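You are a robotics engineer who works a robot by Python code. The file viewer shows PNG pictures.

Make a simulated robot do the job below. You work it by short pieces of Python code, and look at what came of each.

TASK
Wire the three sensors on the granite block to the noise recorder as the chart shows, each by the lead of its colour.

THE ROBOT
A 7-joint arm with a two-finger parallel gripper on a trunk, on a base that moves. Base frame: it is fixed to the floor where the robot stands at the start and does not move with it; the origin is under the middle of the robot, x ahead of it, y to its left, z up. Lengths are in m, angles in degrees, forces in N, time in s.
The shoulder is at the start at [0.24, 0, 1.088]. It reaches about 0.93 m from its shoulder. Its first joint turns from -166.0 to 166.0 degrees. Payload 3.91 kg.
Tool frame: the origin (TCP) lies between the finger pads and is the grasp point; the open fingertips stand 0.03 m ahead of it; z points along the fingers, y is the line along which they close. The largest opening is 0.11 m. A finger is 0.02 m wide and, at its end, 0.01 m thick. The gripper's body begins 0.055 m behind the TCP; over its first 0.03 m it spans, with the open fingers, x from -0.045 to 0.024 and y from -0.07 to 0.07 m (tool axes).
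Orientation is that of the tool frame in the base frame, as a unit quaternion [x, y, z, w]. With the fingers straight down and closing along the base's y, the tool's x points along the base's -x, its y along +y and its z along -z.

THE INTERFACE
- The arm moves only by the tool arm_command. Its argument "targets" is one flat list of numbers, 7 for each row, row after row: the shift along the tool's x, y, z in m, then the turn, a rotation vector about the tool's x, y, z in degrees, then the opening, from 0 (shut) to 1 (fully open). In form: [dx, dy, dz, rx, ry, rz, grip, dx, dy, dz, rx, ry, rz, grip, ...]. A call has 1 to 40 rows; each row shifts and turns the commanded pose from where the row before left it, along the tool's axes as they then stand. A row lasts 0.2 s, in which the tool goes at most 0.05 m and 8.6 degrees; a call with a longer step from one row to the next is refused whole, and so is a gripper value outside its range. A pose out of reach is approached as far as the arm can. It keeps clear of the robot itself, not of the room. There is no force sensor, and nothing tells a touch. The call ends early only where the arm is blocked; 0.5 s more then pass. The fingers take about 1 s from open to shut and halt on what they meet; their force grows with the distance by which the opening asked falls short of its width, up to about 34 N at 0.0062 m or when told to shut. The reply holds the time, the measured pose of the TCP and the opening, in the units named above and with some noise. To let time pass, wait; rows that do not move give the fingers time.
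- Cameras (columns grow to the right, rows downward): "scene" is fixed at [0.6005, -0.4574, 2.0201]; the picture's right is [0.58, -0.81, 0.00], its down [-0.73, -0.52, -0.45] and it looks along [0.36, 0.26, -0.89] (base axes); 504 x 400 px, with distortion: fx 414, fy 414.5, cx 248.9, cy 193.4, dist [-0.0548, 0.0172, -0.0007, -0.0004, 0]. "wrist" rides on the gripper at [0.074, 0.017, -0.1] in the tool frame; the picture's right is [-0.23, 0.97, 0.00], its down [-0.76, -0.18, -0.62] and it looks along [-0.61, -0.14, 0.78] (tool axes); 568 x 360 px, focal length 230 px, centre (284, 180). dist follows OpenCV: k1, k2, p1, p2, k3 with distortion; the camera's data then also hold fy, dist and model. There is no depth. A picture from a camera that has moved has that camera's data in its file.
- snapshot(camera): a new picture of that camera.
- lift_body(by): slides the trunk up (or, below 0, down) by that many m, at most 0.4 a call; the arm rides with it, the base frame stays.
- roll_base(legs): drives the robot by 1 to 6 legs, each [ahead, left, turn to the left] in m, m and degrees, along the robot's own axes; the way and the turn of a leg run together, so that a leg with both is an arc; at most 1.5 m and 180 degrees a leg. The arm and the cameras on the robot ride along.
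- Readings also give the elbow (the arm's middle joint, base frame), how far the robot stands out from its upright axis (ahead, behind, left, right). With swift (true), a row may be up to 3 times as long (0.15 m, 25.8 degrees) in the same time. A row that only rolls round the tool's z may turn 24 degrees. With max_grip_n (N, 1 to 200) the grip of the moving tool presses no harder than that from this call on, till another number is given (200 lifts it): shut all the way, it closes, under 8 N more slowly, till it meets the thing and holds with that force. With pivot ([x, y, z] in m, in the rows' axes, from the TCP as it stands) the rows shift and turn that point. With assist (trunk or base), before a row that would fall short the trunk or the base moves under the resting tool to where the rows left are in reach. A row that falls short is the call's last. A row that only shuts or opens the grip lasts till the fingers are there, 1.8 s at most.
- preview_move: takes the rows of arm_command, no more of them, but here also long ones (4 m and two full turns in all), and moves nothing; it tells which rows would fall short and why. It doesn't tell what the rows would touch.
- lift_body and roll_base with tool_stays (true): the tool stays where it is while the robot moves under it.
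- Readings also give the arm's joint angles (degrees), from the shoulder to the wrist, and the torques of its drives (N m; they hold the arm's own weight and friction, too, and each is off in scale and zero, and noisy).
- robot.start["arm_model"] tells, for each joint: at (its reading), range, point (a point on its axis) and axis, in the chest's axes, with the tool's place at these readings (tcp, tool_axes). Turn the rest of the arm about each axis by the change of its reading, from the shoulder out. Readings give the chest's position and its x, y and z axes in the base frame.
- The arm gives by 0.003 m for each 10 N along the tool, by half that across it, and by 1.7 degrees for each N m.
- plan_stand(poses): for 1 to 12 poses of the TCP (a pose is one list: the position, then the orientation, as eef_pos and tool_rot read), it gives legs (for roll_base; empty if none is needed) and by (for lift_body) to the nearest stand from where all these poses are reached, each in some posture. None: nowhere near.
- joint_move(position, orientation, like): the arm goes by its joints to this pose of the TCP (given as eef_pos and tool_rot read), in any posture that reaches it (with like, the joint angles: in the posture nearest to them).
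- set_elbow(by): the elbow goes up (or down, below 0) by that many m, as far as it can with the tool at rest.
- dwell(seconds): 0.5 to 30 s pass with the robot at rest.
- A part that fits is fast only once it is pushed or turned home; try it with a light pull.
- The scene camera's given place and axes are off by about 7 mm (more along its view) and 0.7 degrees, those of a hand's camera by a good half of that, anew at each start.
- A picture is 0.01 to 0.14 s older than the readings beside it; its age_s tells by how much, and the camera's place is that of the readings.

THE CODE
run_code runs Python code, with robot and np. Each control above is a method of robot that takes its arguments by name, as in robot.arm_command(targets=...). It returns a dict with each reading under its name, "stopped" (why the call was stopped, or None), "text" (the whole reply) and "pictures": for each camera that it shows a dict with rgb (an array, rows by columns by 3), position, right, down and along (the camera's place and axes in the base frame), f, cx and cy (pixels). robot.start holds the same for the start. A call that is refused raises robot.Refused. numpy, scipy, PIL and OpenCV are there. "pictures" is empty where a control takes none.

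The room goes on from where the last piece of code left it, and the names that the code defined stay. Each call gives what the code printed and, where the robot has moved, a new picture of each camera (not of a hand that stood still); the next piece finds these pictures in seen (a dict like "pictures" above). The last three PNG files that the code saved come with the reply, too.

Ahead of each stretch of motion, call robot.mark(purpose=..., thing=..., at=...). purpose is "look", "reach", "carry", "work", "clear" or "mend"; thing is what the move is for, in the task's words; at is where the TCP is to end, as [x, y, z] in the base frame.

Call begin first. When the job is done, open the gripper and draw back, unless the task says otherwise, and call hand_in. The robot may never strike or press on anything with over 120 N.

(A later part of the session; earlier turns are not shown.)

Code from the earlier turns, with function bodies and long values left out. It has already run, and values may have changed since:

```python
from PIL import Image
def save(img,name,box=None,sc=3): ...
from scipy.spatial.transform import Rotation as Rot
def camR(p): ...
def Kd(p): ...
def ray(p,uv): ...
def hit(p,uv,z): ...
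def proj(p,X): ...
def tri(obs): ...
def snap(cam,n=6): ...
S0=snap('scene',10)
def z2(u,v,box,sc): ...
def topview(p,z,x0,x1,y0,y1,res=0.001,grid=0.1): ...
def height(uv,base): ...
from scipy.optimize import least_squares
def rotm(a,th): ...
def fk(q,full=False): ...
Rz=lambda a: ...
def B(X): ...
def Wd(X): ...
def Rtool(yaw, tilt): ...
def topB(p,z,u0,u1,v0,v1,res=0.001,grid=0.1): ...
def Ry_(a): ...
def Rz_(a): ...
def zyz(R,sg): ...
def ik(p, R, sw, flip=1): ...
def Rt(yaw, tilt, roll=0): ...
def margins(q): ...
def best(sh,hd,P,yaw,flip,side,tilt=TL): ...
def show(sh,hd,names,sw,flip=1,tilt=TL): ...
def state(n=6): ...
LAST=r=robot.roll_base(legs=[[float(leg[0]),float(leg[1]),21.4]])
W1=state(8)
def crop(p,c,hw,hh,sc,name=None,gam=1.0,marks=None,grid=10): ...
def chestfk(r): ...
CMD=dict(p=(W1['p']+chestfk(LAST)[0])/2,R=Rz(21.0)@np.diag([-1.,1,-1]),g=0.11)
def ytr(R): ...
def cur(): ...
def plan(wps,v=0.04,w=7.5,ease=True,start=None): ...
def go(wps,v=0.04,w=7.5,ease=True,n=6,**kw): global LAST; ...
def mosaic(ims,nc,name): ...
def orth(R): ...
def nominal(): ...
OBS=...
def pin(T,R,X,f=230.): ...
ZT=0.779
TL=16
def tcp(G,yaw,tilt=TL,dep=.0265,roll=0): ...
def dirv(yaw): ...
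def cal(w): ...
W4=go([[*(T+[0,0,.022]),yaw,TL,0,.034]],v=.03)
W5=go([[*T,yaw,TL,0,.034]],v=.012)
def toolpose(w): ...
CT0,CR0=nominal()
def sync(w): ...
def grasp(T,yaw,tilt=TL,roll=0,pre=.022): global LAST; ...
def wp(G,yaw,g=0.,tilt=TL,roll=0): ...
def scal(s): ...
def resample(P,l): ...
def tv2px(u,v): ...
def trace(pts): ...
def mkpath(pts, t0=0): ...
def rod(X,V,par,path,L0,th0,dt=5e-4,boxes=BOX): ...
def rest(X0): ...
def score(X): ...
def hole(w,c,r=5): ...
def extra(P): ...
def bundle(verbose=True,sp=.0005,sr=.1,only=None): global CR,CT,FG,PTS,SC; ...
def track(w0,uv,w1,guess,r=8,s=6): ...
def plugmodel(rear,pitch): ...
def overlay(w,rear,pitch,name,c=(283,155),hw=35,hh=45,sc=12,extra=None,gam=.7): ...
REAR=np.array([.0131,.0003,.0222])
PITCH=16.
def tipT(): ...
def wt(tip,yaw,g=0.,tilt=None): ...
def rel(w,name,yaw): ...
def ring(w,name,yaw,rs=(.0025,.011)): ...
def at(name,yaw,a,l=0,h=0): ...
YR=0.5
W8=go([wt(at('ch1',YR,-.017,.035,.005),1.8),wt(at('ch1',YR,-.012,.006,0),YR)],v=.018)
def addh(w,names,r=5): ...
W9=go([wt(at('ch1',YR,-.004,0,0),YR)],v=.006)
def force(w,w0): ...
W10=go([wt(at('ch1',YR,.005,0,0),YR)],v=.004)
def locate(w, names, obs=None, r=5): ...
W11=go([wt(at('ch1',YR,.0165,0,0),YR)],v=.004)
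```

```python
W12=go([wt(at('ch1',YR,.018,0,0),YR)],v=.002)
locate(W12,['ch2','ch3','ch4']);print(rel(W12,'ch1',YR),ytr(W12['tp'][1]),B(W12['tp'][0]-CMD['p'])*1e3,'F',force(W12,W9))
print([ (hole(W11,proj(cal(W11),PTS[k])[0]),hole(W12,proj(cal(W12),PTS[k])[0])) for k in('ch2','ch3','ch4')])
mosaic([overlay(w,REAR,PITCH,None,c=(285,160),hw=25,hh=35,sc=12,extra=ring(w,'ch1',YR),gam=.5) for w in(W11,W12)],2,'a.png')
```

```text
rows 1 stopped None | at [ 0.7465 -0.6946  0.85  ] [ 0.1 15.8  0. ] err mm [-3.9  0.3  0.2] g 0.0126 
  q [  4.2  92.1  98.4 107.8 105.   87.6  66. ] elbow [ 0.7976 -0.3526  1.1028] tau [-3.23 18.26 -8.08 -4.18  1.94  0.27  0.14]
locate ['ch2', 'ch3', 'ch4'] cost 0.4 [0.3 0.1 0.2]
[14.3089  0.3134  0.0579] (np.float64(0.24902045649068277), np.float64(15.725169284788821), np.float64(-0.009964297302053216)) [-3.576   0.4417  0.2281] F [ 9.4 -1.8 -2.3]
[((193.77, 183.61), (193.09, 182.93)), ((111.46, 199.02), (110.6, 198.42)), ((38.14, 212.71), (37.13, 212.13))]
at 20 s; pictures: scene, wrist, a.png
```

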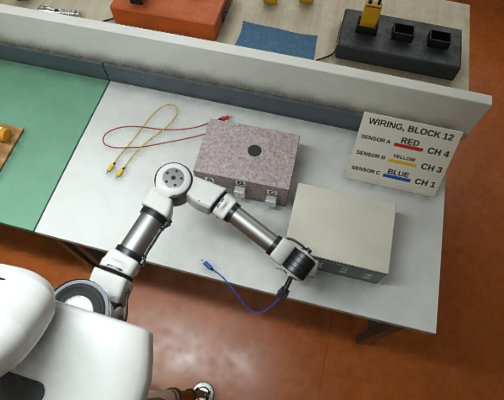

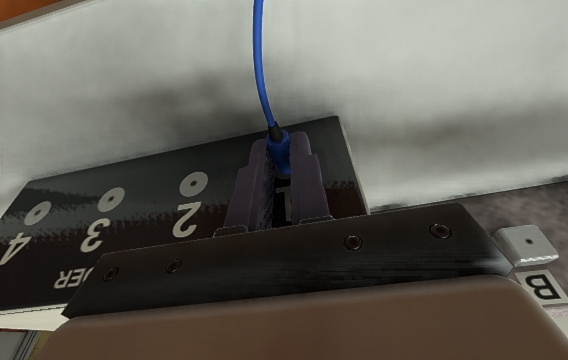

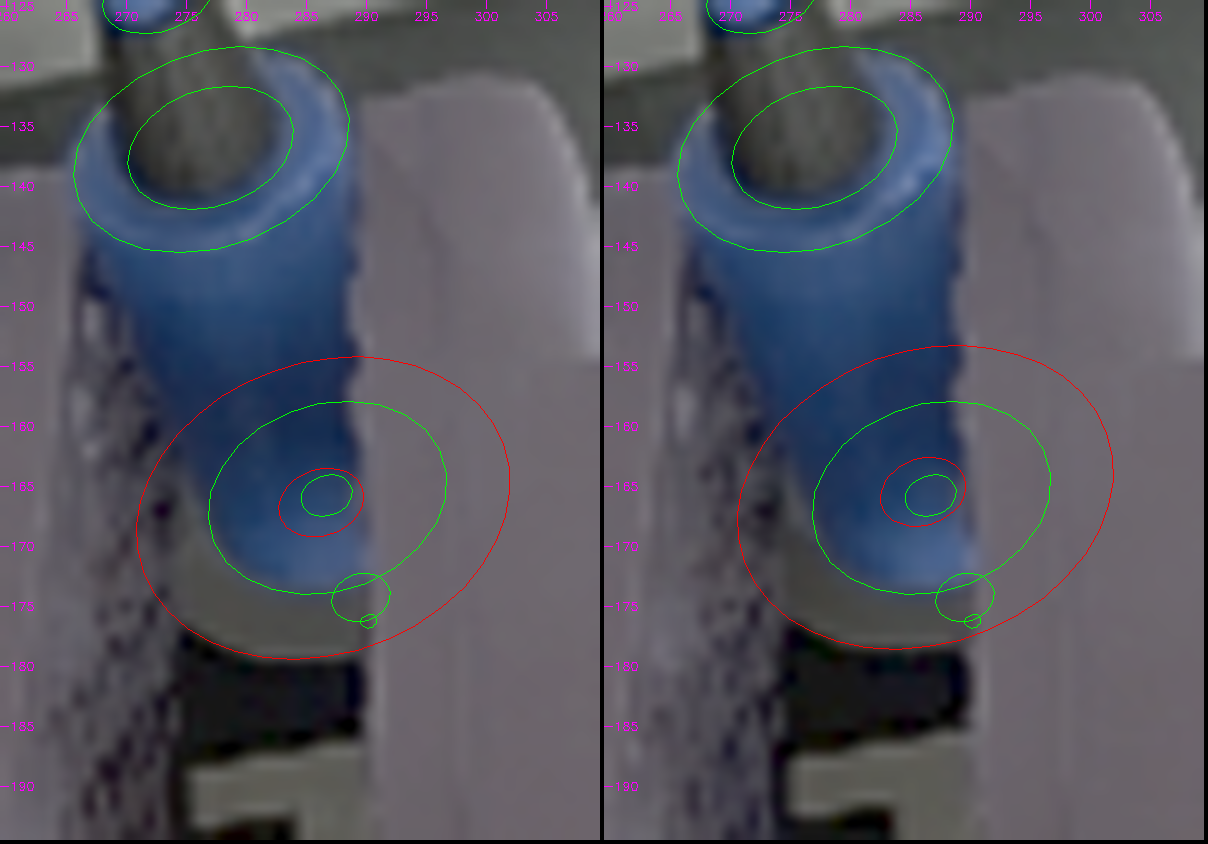

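```python
W13=go([wt(at('ch1',YR,.020,0,0),YR)],v=.002)
locate(W13,['ch2','ch3','ch4']);print(rel(W13,'ch1',YR),ytr(W13['tp'][1]),B(W13['tp'][0]-CMD['p'])*1e3,'F',force(W13,W9))
print([ (hole(W12,proj(cal(W12),PTS[k])[0]),hole(W13,proj(cal(W13),PTS[k])[0])) for k in('ch2','ch3','ch4')],[hole(w,(528,241),4) for w in(W11,W12,W13)])
mosaic([overlay(w,REAR,PITCH,None,c=(285,155),hw=25,hh=38,sc=12,extra=ring(w,'ch1',YR),gam=.5) for w in(W12,W13)],2,'a.png')
```

```text
rows 1 stopped None | at [ 0.7468 -0.6946  0.8501] [ 0.1 15.7  0.1] err mm [-5.6  0.2  0.3] g 0.0126 
  q [  4.2  92.1  98.4 107.7 104.9  87.5  66.2] elbow [ 0.7976 -0.3526  1.1028] tau [-4.89 19.15 -7.72 -5.05  2.51  0.53  0.19]
locate ['ch2', 'ch3', 'ch4'] cost 0.4 [0.2 0.3 0. ]
[14.7442  0.2255 -0.0076] (np.float64(0.1817847998079133), np.float64(15.6200356267731), np.float64(0.010327236633453805)) [-5.0941  0.3729  0.2274] F [12.3 -0.7 -2. ]
[((193.09, 182.93), (192.88, 182.73)), ((110.6, 198.42), (110.33, 198.34)), ((37.13, 212.13), (36.89, 212.13))] [(528.02, 241.4), (528.71, 241.04), (529.35, 240.87)]
at 20 s; pictures: scene, wrist, a.png
```

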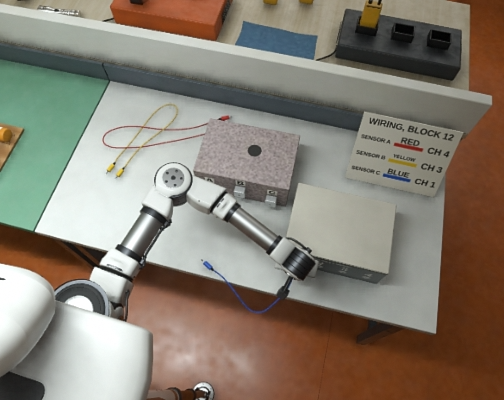

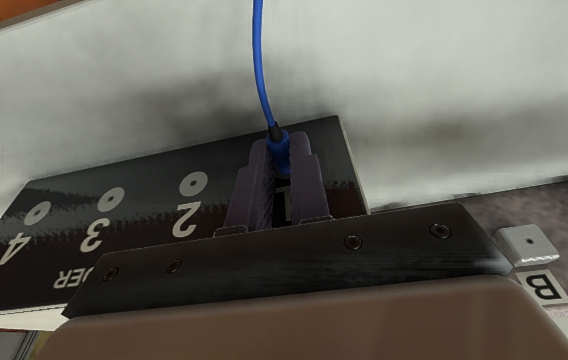

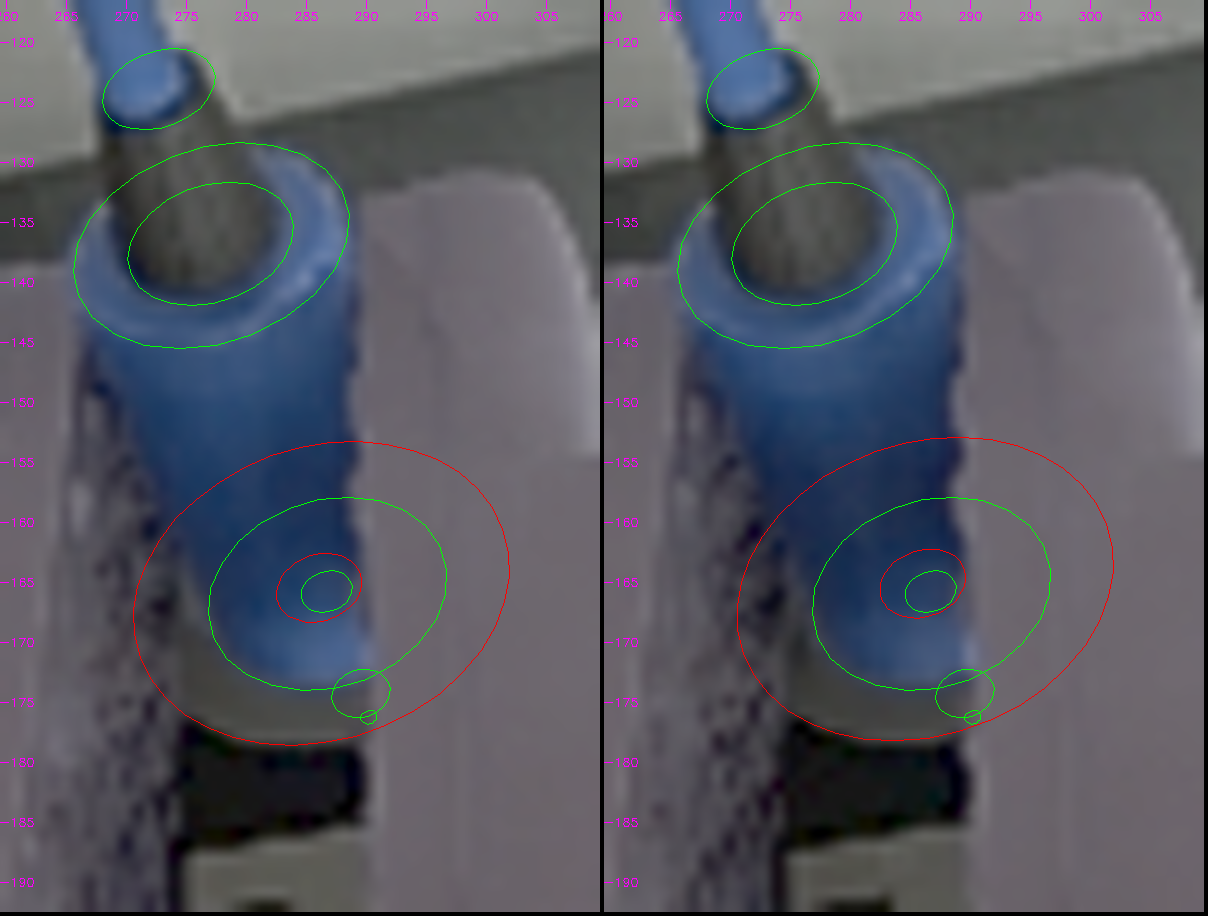

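```python
W14=go([wt(at('ch1',YR,.0132,0,0),YR)],v=.004)
locate(W14,['ch2','ch3','ch4']);print(rel(W14,'ch1',YR),ytr(W14['tp'][1]),B(W14['tp'][0]-CMD['p'])*1e3,'F',force(W14,W9))
print([hole(W14,proj(cal(W14),PTS[k])[0]) for k in('ch2','ch3','ch4')])
S1=snap('scene');
mosaic([overlay(W14,REAR,PITCH,None,c=(285,155),hw=25,hh=38,sc=10,extra=ring(W14,'ch1',YR),gam=.5),topB(scal(S1),ZT+.007,0.62,.78,-0.52,-0.38,0.0002,.02)],2,'a.png')
```

```text
rows 3 stopped None | at [ 0.7468 -0.6946  0.8499] [ 0.2 15.9 -0.1] err mm [1.1 0.3 0.1] g 0.0126 
  q [  4.3  92.2  98.4 108.  105.2  87.6  65.6] elbow [ 0.795  -0.3526  1.1026] tau [-0.17 17.38 -7.97 -1.06  0.6   0.16  0.07]
locate ['ch2', 'ch3', 'ch4'] cost 0.2 [-0.1  0.2 -0.1]
[14.8333  0.1708 -0.0811] (np.float64(0.2914027152011384), np.float64(15.922040147733867), np.float64(-0.1257954861478654)) [ 1.6635  0.3694 -0.0322] F [ 1.7  0.  -0.4]
[(192.82, 182.48), (110.1, 197.94), (36.64, 211.49)]
at 21 s; pictures: scene, wrist, a.png
```

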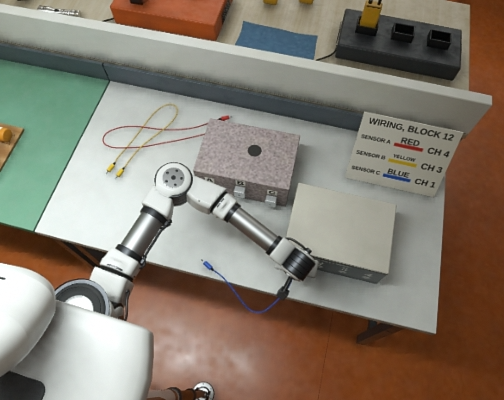

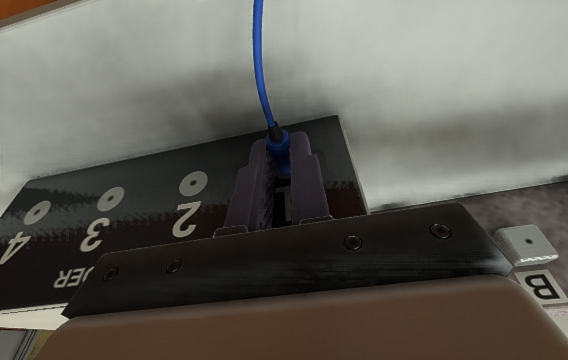

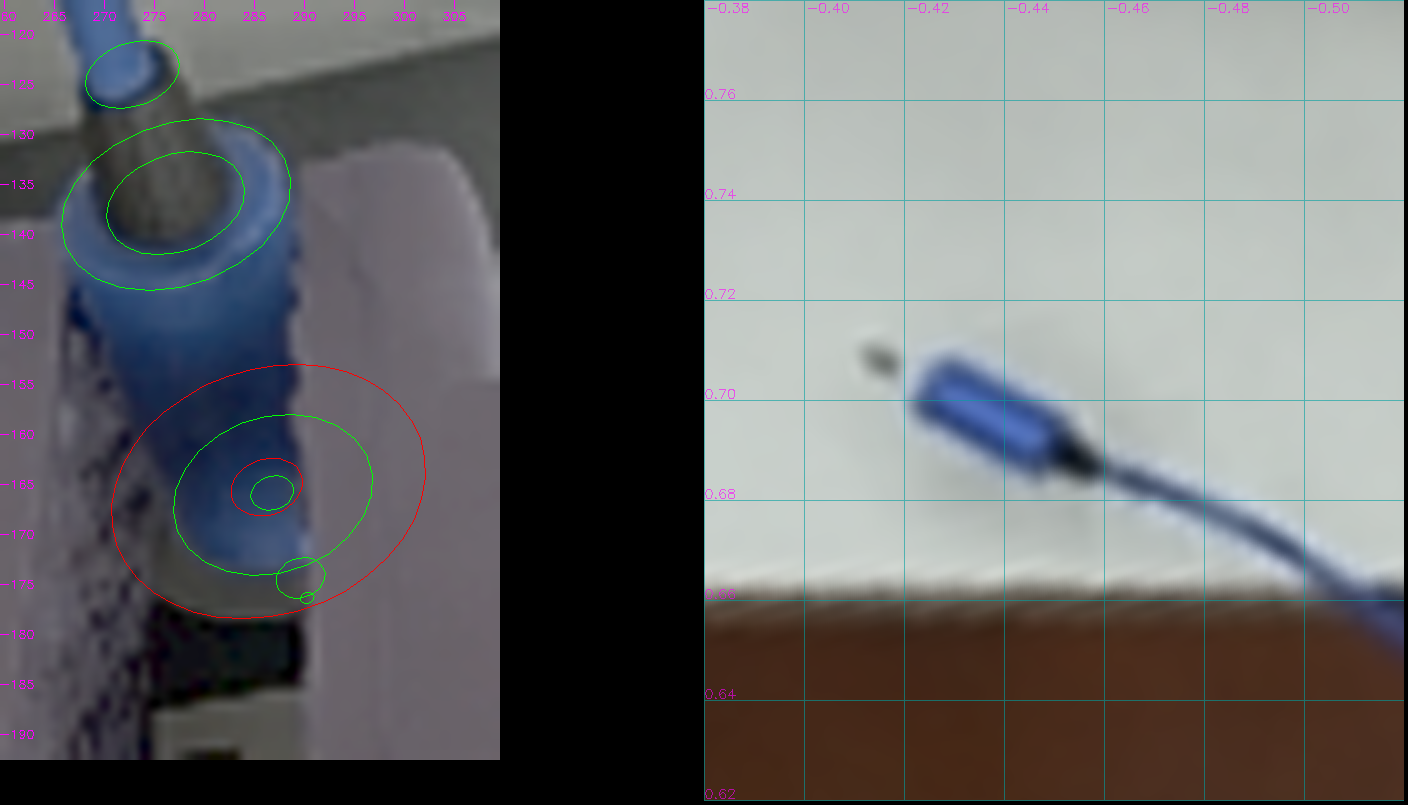

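```python
ZT=.7797;ZA=.7867
def release(g=.028):
    global LAST
    LAST=robot.arm_command(targets=[0,0,0,0,0,0,g/.11]);CMD['g']=g;print('opened',LAST['grip_width'])
def up(h,back=0.,g=None):
    c=cur();c[:3]+=-h*B(CMD['R'][:,2])-back*dirv(c[3])
    if g is not None:c[6]=g
    return list(c)
robot.mark(purpose='clear',thing='blue lead',at=list(map(float,Wd(up(.03)[:3]))))
release()
sync(W14)
G=np.array([.6965,-.438,ZA]);yaw=63.
robot.mark(purpose='reach',thing='blue lead',at=list(map(float,Wd(tcp(G,yaw)))))
W15=go([up(.028),wp([.715,-.60,.868],24,.034),wp(G+[0,-.012,.045],58,.036),wp(G+[0,0,.024],yaw,.036)],v=.035)
crop(W15,(285,125),60,60,8,'a.png',gam=.8)
S1=snap('scene');save(S1['rgb'],'b.png',(200,200,350,330),6)
```

```text
opened 0.0275
rows 12 stopped None | at [ 0.6938 -0.4435  0.8336] [63.1 16.2 -0.3] err mm [ 0.6  1.  -2.6] g 0.0356 
  q [-26.7  94.6 104.6 139.9  99.4  93.2   2.8] elbow [ 0.7763 -0.1575  1.1191] tau [-0.14 12.86 -6.07  0.45 -0.04  0.05  0.16]
a.png origin 225 65 scale 8
at 25 s; pictures: scene, wrist, a.png, b.png
```

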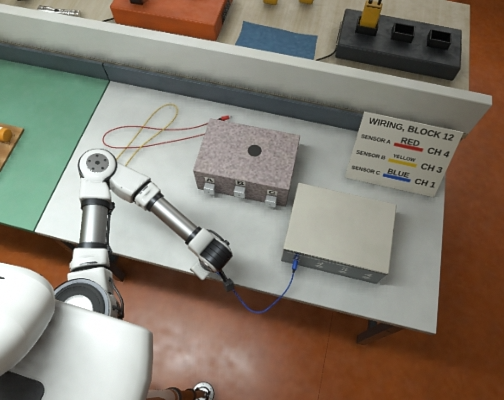

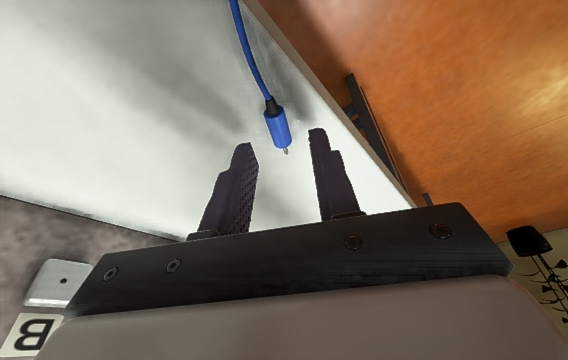

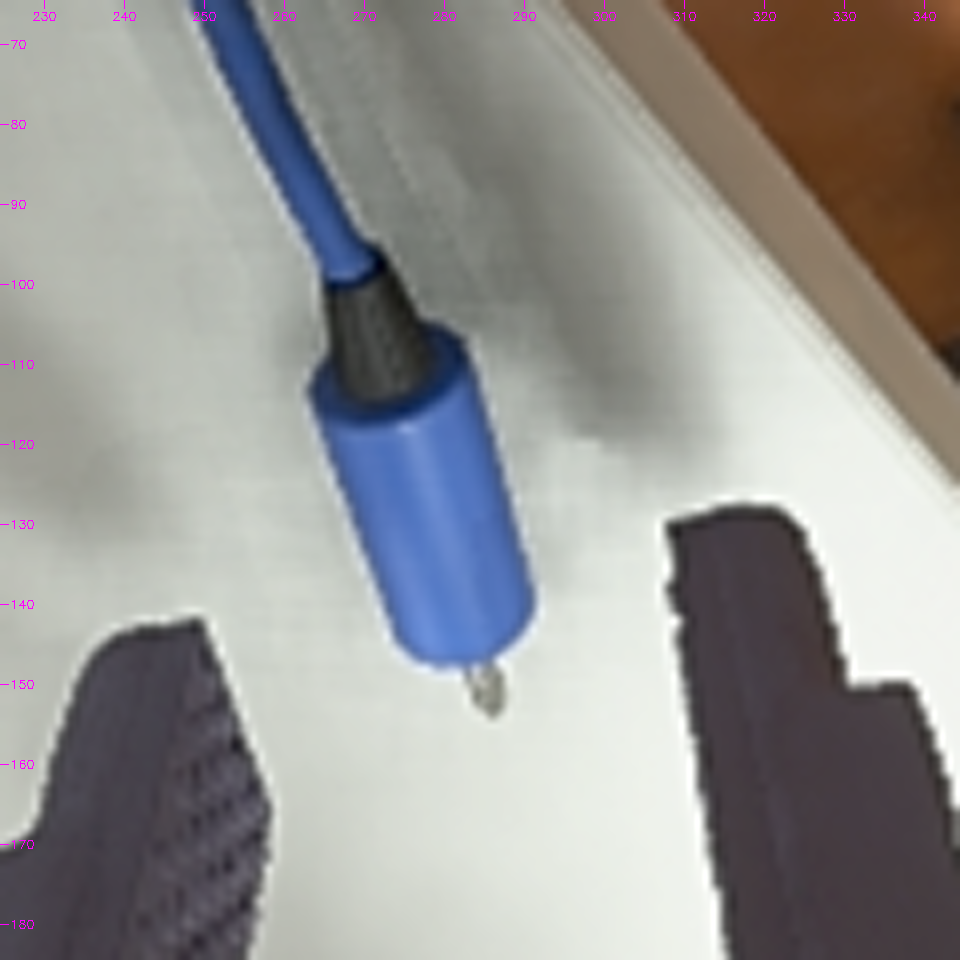

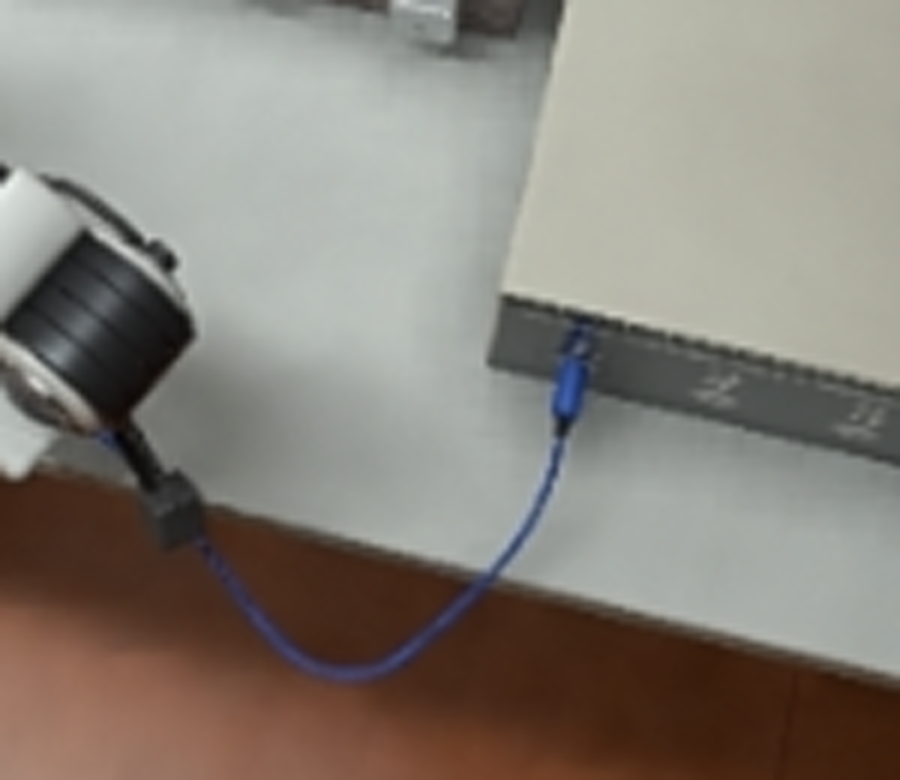

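```python
def lying(w,rear,tip):
    c=cal(w);a=B(hit(c,rear,ZA));b=B(hit(c,tip,ZA+.0005));yaw=np.degrees(np.arctan2(*(b-a)[1::-1]));print('rear',a,'len',np.linalg.norm(b-a).round(4),'yaw',round(yaw,1));return a,yaw
REAR0=np.array([.0131,0,.0224])
def graspT(a,yaw,tilt=TL,roll=0): return a-B(Rt(yaw,tilt,roll)@REAR0)
def syncp(w): CMD['p']=(w['tp'] if 'tp' in w else toolpose(w))[0].copy()
def pick(T,yaw,tilt=TL,roll=0,g=.03,v=.012):
    global LAST
    rows,p,R,Q=plan([[*T,yaw,tilt,roll,g]],v=v)
    rows=np.vstack([rows,[0,0,0,0,0,0,0]])
    LAST=r=robot.arm_command(targets=[float(x) for x in rows.ravel()]);CMD.update(p=p,R=R,g=0.)
    s=state();print(r['stopped'],'g',s['g'],'at',B(toolpose(s)[0]),np.round(ytr(toolpose(s)[1]),1),'cmd',B(p),'tau',s['tau']);return s
locate(W15,['sB'])
a,yaw=lying(W15,(273.2,111.2),(286.2,153.9));T=graspT(a,yaw);print(T,B(W15['tp'][0]))
syncp(W15)
W16=pick(T,yaw)
overlay(W16,REAR,PITCH,'a.png',c=(283,150),hh=40)
```

```text
locate ['sB'] cost 0.3 [ 0.1 -0.   0.4]
rear [ 0.6916 -0.4509  0.7867] len 0.0416 yaw 62.7
[ 0.6945 -0.4452  0.8118] [ 0.6939 -0.4435  0.8343]
None g 0.0124 at [ 0.6926 -0.4463  0.8125] [62.9 16.2 -0.4] cmd [ 0.6945 -0.4452  0.8118] tau [-0.03 12.56 -6.36  0.73 -0.1   0.08  0.12]
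at 27 s; pictures: scene, wrist, a.png
```

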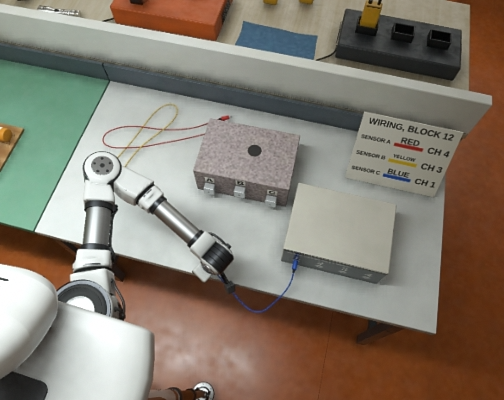

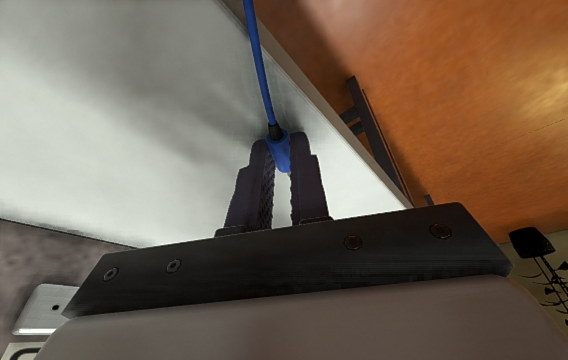

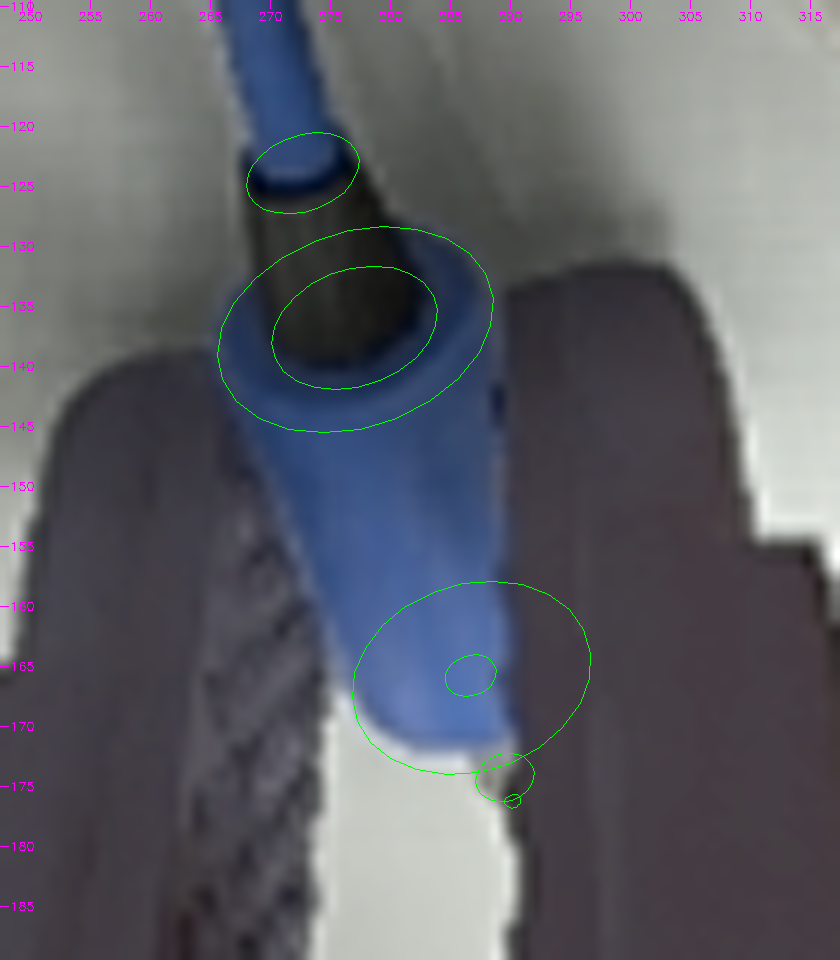

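```python
for uv in[(62,316),(514,265),(104,254),(459,202)]:
    d=CR@np.array([(uv[0]-283.5)/230,(uv[1]-179.5)/230,1]);print(CT+d*(.024-CT[0])/d[0])
def inhand(w,px):
    global REAR,PITCH
    p,Q=w['tp'] if 'tp' in w else toolpose(w);REAR=Q.T@(hit(cal(w),px,ZA)-p);PITCH=float(ytr(Q)[1]);print('REAR',REAR,'PITCH',PITCH)
locate(W16,['sB']);inhand(W16,(276.7,135.4))
YB=2.1
syncp(W16)
robot.mark(purpose='carry',thing='blue lead',at=list(map(float,Wd(wt(at('sC',YB,.014),YB)[:3]))))
W17=go([wp([.705,-.445,.815],60),wp([.79,-.52,.85],25),wt(at('sC',YB,-.04,.012,.008),5),wt(at('sC',YB,-.014,.007,.001),YB)],v=.035)
print(rel(W17,'sC',YB))
overlay(W17,REAR,PITCH,'a.png',c=(280,175),extra=ring(W17,'sC',YB))
```

```text
[ 0.024  -0.0524 -0.0752]
[ 0.024   0.0542 -0.0746]
[ 0.024  -0.053  -0.0565]
[ 0.024   0.054  -0.0566]
locate ['sB'] cost 0.7 [0.  0.1 0.5]
REAR [0.0133 0.0001 0.0236] PITCH 16.226220962145582
rows 11 stopped None | at [ 0.8734 -0.5713  0.8567] [ 2.  16.6 -0.2] err mm [-0.1  1.4 -0.4] g 0.0124 
  q [-16.9  97.9 100.5 109.8 102.9  79.2  82.3] elbow [ 0.7868 -0.2213  1.13  ] tau [ 0.36 15.79 -8.14 -1.32  0.12 -0.27  0.1 ]
[-14.451    7.4997   1.0948]
at 29 s; pictures: scene, wrist, a.png
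```

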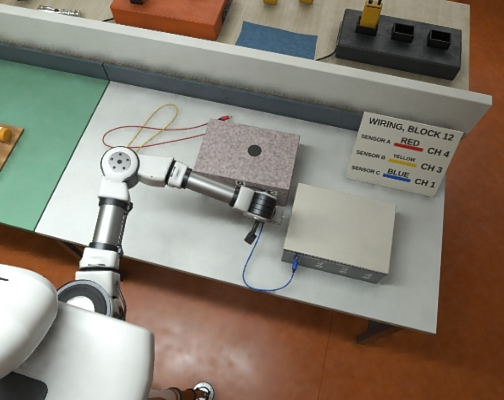

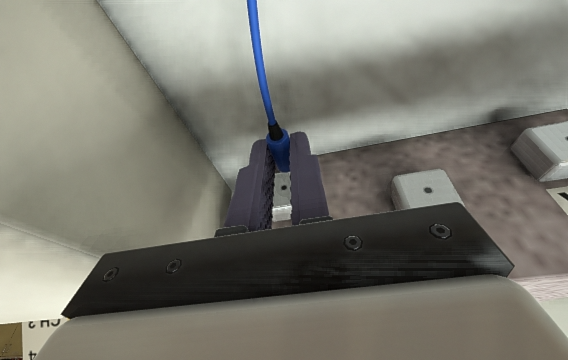

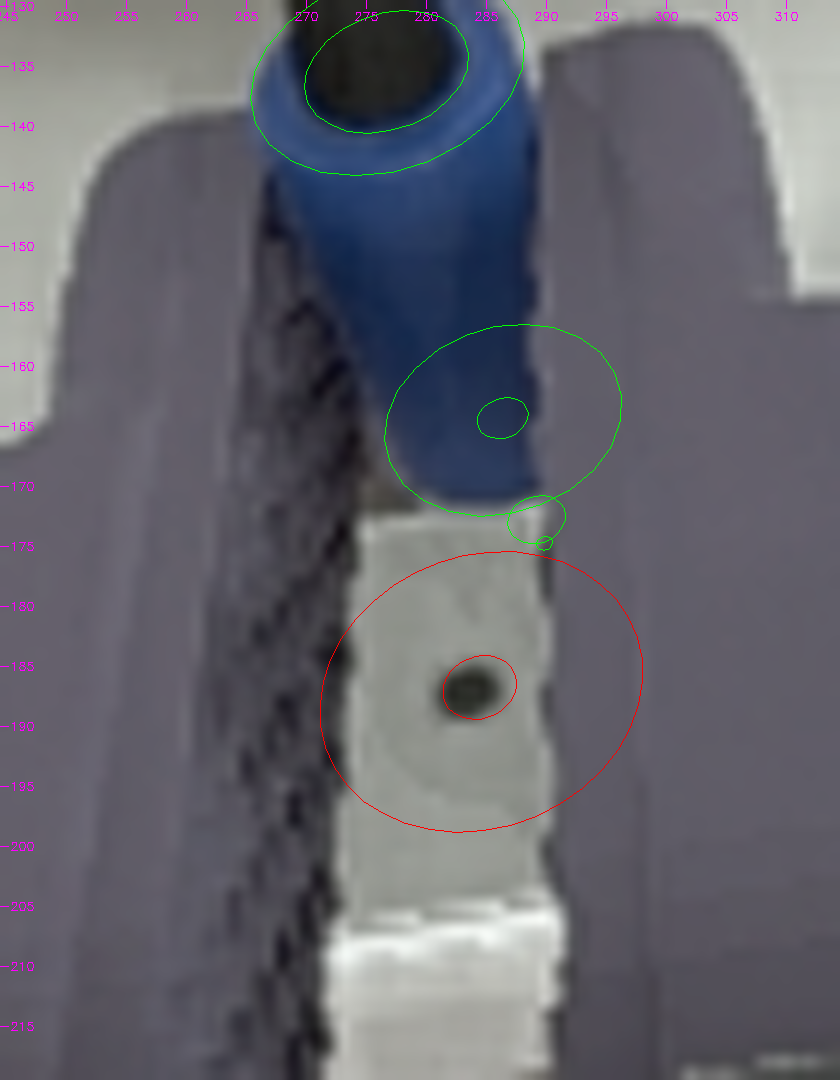

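```python
OBS['sC'].append((W17,hole(W17,(283.5,187),4)));addh(W17,['sB'])
for w in(W9,W10,W15,W16): addh(w,['sB'],4)
print(proj(cal(W17),PTS['sA']))
sd=bundle(only=['sA','sB','sC']);print(rel(W17,'sC',YB),ytr(W17['tp'][1]),B(W17['tp'][0]-CMD['p'])*1e3,ytr(CMD['R']))
d=B(PTS['sC']-PTS['sA']);print('blk yaw',np.degrees(np.arctan2(d[0],-d[1])))
```

```text
sB [429.9 189.5] (427.6, 189.88)
sB [515.5 244.7] (515.6, 244.42)
sB [518.8 244.9] (520.45, 244.64)
sB [ 63.2 280.5] (63.17, 280.4)
sB [ 55.2 307.2] (55.17, 307.13)
[[574.2212 137.7115]]
sA [ 0.9164 -0.3783  0.8302] [[-0.0, -0.0], [0.0, -0.0]]
sB [ 0.9199 -0.4781  0.8519] [[-0.1, -0.1], [0.2, -0.1], [-0.0, 0.0], [-0.2, 0.1], [-0.0, 0.0], [0.0, 0.1]]
sC [ 0.9233 -0.5779  0.8299] [[0.1, 0.0], [-0.0, 0.0]]
mount [ 1.102   2.4384 -0.6287] [ 0.2657 -0.1557 -0.3111] sd [0.4799 0.2405 0.8242] cost 18.6 last dv [-0.69  0.44  0.02 -0.01  0.   -0.04]
[-14.6374   8.423    1.0355] (np.float64(2.0768524012864664), np.float64(16.661330207068865), np.float64(-0.09470779572640471)) [-1.1529  1.2179 -0.1536] (np.float64(2.1000000000000005), np.float64(16.226220962145582), np.float64(0.0))
blk yaw 1.9704740309124562
at 29 s; pictures: none, as the robot has not moved
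```

```python
YB=2.0
def shift(d,v=.006,drot=(0,0,0)):
    c=cur();c[:3]+=d;c[3:6]+=drot;return go([c],v=v)
def toward(w,name,yaw,a,v=.006):
    e=rel(w,name,yaw)/1e3;return shift(Rz(yaw)@(np.array([a,0,0])-e),v)
def report(w,name,yaw,marks,w0=None,pic=True):
    locate(w,marks);print('tip',rel(w,name,yaw),np.round(ytr(w['tp'][1]),1),'F',None if w0 is None else force(w,w0))
    if pic: overlay(w,REAR,PITCH,'a.png',c=(285,160),hh=40,sc=12,extra=ring(w,name,yaw),gam=.6)
W18=toward(W17,'sC',YB,-.003)
report(W18,'sC',YB,['sB'])
```

```text
rows 4 stopped None | at [ 0.886  -0.5802  0.8563] [ 2.  16.6 -0.2] err mm [0.5 0.4 0.2] g 0.0124 
  q [-15.5  96.1 100.2 106.2 103.7  79.6  84.4] elbow [ 0.7944 -0.2286  1.1253] tau [ 0.74 16.24 -8.24 -1.39  0.16 -0.18  0.14]
locate ['sB'] cost 0.2 [ 0.3 -0.2  0. ]
tip [-0.8086 -0.6556  1.3088] [ 2.  16.6 -0.1] F None
at 30 s; pictures: scene, wrist, a.png
```

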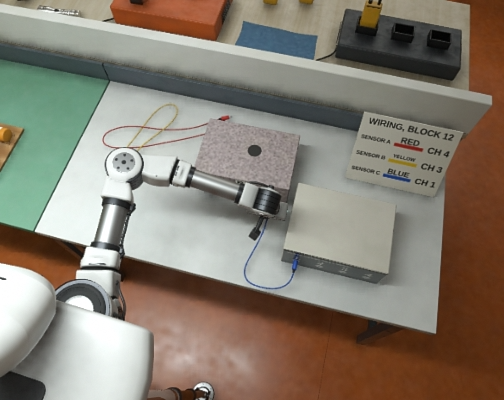

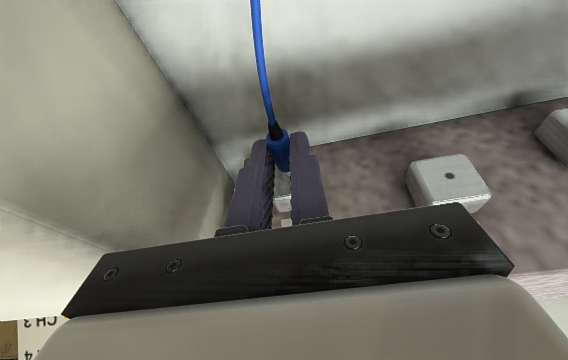

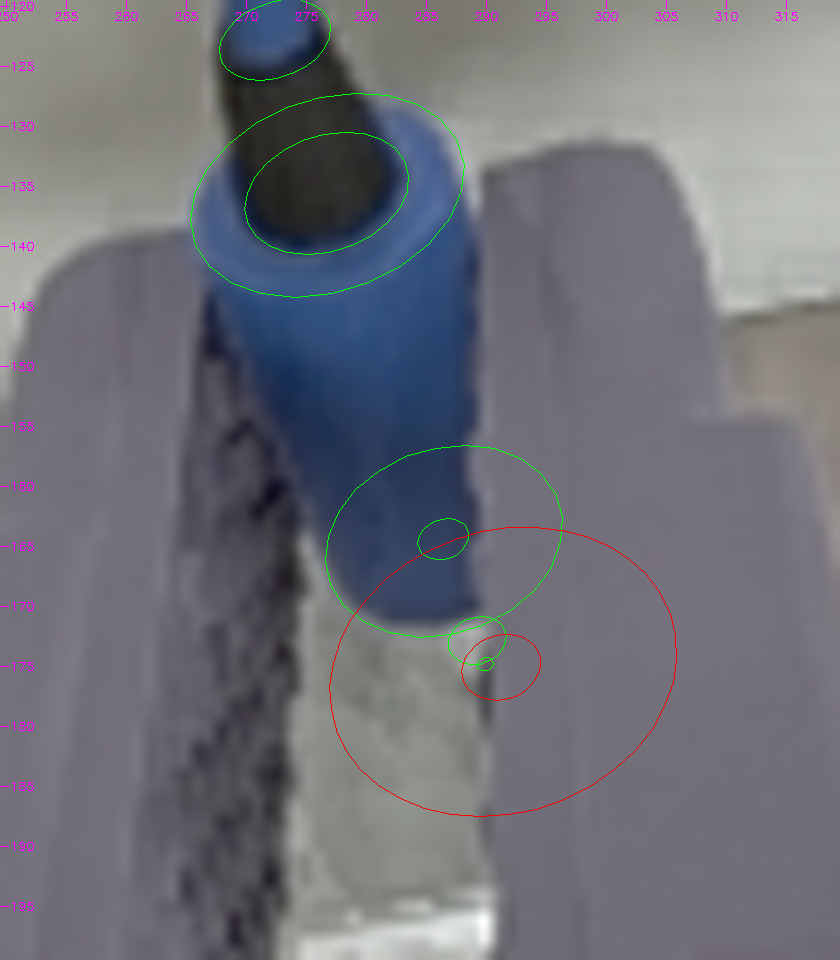

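```python
addh(W18,['sB']);sd=bundle(only=['sB','sC'])
for w in(W17,W18): print(rel(w,'sC',YB),B(w['p']),B(w['position']-w['R']@CT0),B(chestfk(w['rd'])[0]),B(w['tp'][0]))
mosaic([crop(W17,(285,190),20,25,14,grid=5),crop(W18,(285,180),20,25,14,grid=5),crop(W9,(285,180),20,25,14,grid=5,gam=.7)],3,'a.png')
print(proj(cal(W18),PTS['sC']),pin(CT,CR,tipT()))
```

```text
sB [449.2 175.5] (449.27, 175.51)
sB [ 0.9197 -0.478   0.8519] [[-0.0, -0.1], [0.2, -0.1], [-0.0, 0.0], [-0.2, 0.1], [-0.0, 0.0], [0.0, 0.1], [-0.0, 0.0]]
sC [ 0.9231 -0.5778  0.8299] [[0.1, 0.0], [-0.0, 0.0]]
mount [ 1.0416  2.3931 -0.6055] [ 0.2745 -0.1406 -0.318 ] sd [0.4712 0.2307 0.8155] cost 18.8 last dv [ 0.19 -0.14 -0.    0.   -0.    0.01]
[-14.5787   8.3643   0.9689] [ 0.8734 -0.5713  0.8567] [ 0.8729 -0.5731  0.8576] [ 0.8714 -0.5721  0.856 ] [ 0.8723 -0.5713  0.857 ]
[-0.7356 -0.6624  1.2337] [ 0.886  -0.5802  0.8563] [ 0.887  -0.5794  0.8581] [ 0.8858 -0.5798  0.858 ] [ 0.8864 -0.5798  0.8573]
[[291.2515 175.0849]] [290.3173 176.0038]
at 30 s; pictures: a.png
```

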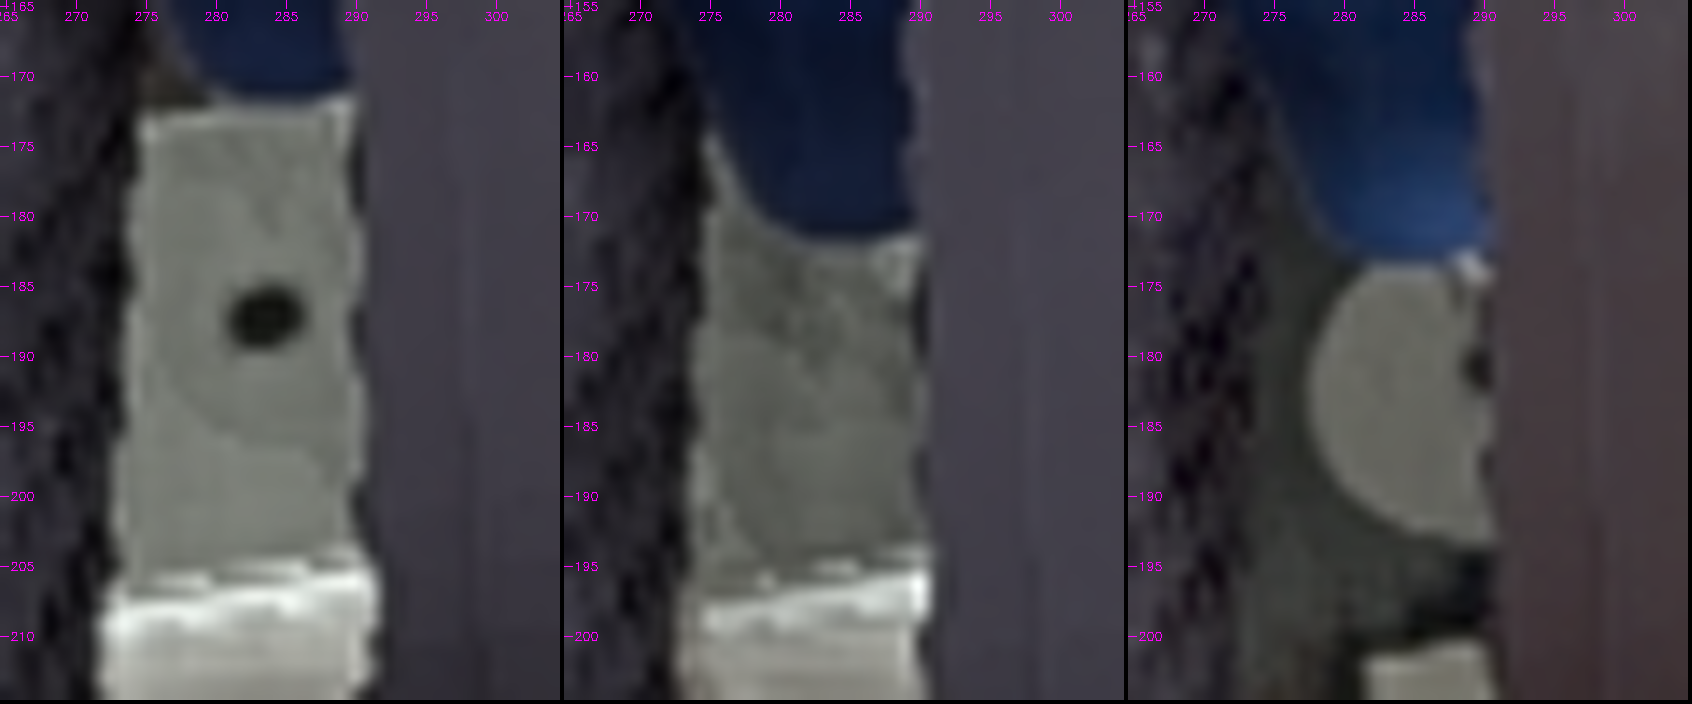

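```python
def start_in(w,name,yaw,a=.005,gain=1.):
    e=rel(w,name,yaw)/1e3;c=cur();c1=c.copy();c2=c.copy();lat=np.array([0,(.0001-e[1])*gain,-e[2]*gain])
    c1[:3]+=Rz(yaw)@(lat+[max(0,-.0015-e[0]),0,0]);c2[:3]+=Rz(yaw)@(lat+[a-e[0],0,0])
    global LAST
    r1,p,R,_=plan([c1],v=.004,ease=False);CMD.update(p=p,R=R);r2,p,R,_=plan([c2],v=.0035,ease=False);CMD.update(p=p,R=R)
    LAST=robot.arm_command(targets=[float(x) for x in np.vstack([r1,r2]).ravel()]);print(LAST['stopped']);return state()
robot.mark(purpose='work',thing='blue lead into sensor C',at=list(map(float,Wd(wt(at('sC',YB,.014),YB)[:3]))))
W19=start_in(W18,'sC',YB,.005,.9)
report(W19,'sC',YB,['sB'],W18)
```

```text
None
locate ['sB'] cost 0.6 [ 0.2 -0.4 -0.4]
tip [ 3.4525 -0.0311 -0.5245] [ 2.1 16.5 -0. ] F [0.5 0.5 1.8]
at 32 s; pictures: scene, wrist, a.png
```

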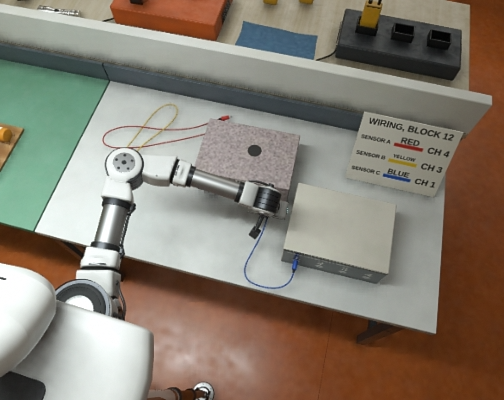

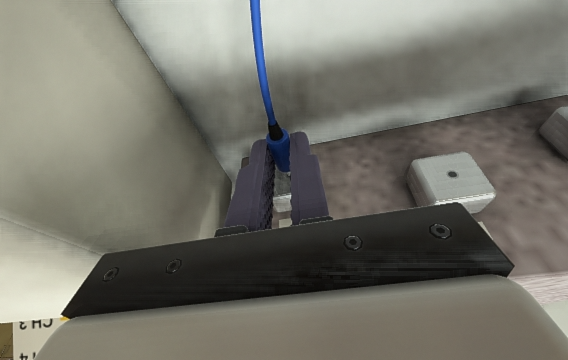

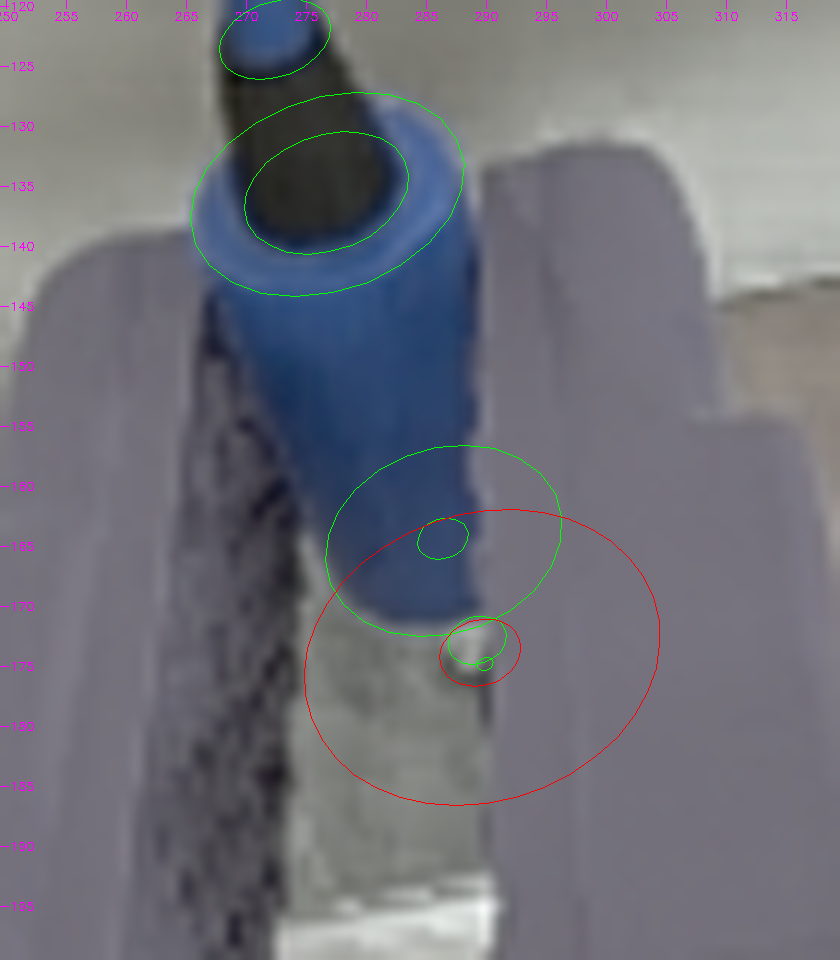

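```python
W20=shift(dirv(YB)*.0172+[0,0,.0002],v=.004)
report(W20,'sC',YB,['sB'],W18)
```

```text
rows 6 stopped None | at [ 0.9042 -0.5788  0.8566] [ 2.4 15.8  0.2] err mm [-4.1  0.3  1.4] g 0.0124 
  q [-15.2  95.8 100.4 102.7 102.6  79.1  87.5] elbow [ 0.7981 -0.2297  1.1203] tau [-2.25 19.48 -9.98 -6.49  2.79 -1.15  0.18]
locate ['sB'] cost 0.4 [ 0.1 -0.3 -0.4]
tip [15.518   0.0466 -0.6828] [ 2.4 15.8  0.2] F [13.3 -2.6  0.6]
at 33 s; pictures: scene, wrist, a.png
```

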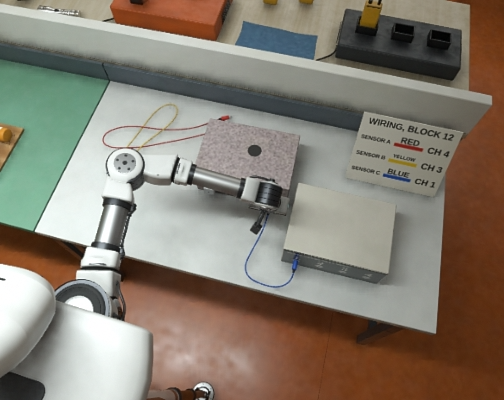

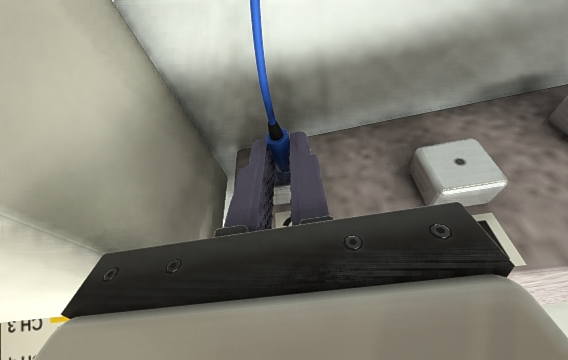

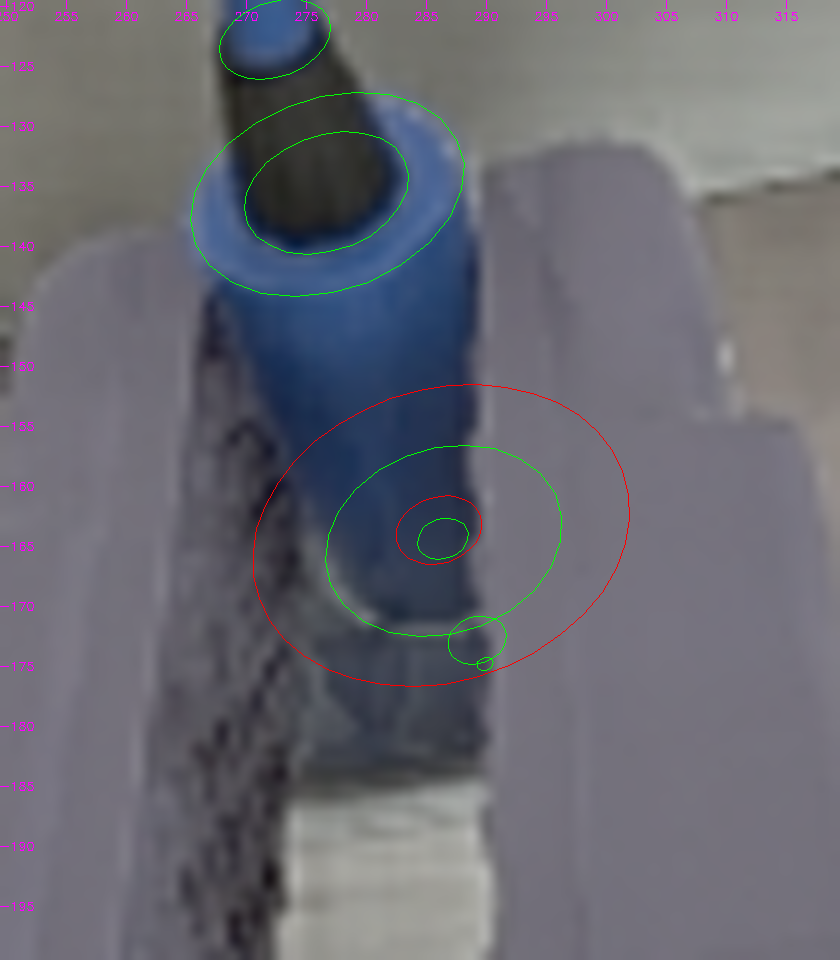

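```python
crop(W1,(530,228),38,28,16,'a.png',gam=1.3)
mosaic([crop(W4,(90,226),90,35,8,gam=1.2),crop(W5,(70,245),70,30,10,gam=1.2)],1,'b.png')
Image.fromarray(topB(scal(S0),ZT+.003,0.88,1.32,-0.42,0.10,0.0004,.05)).save('c.png')
```

```text
a.png origin 492 200 scale 16
at 33 s; pictures: a.png, b.png, c.png
```

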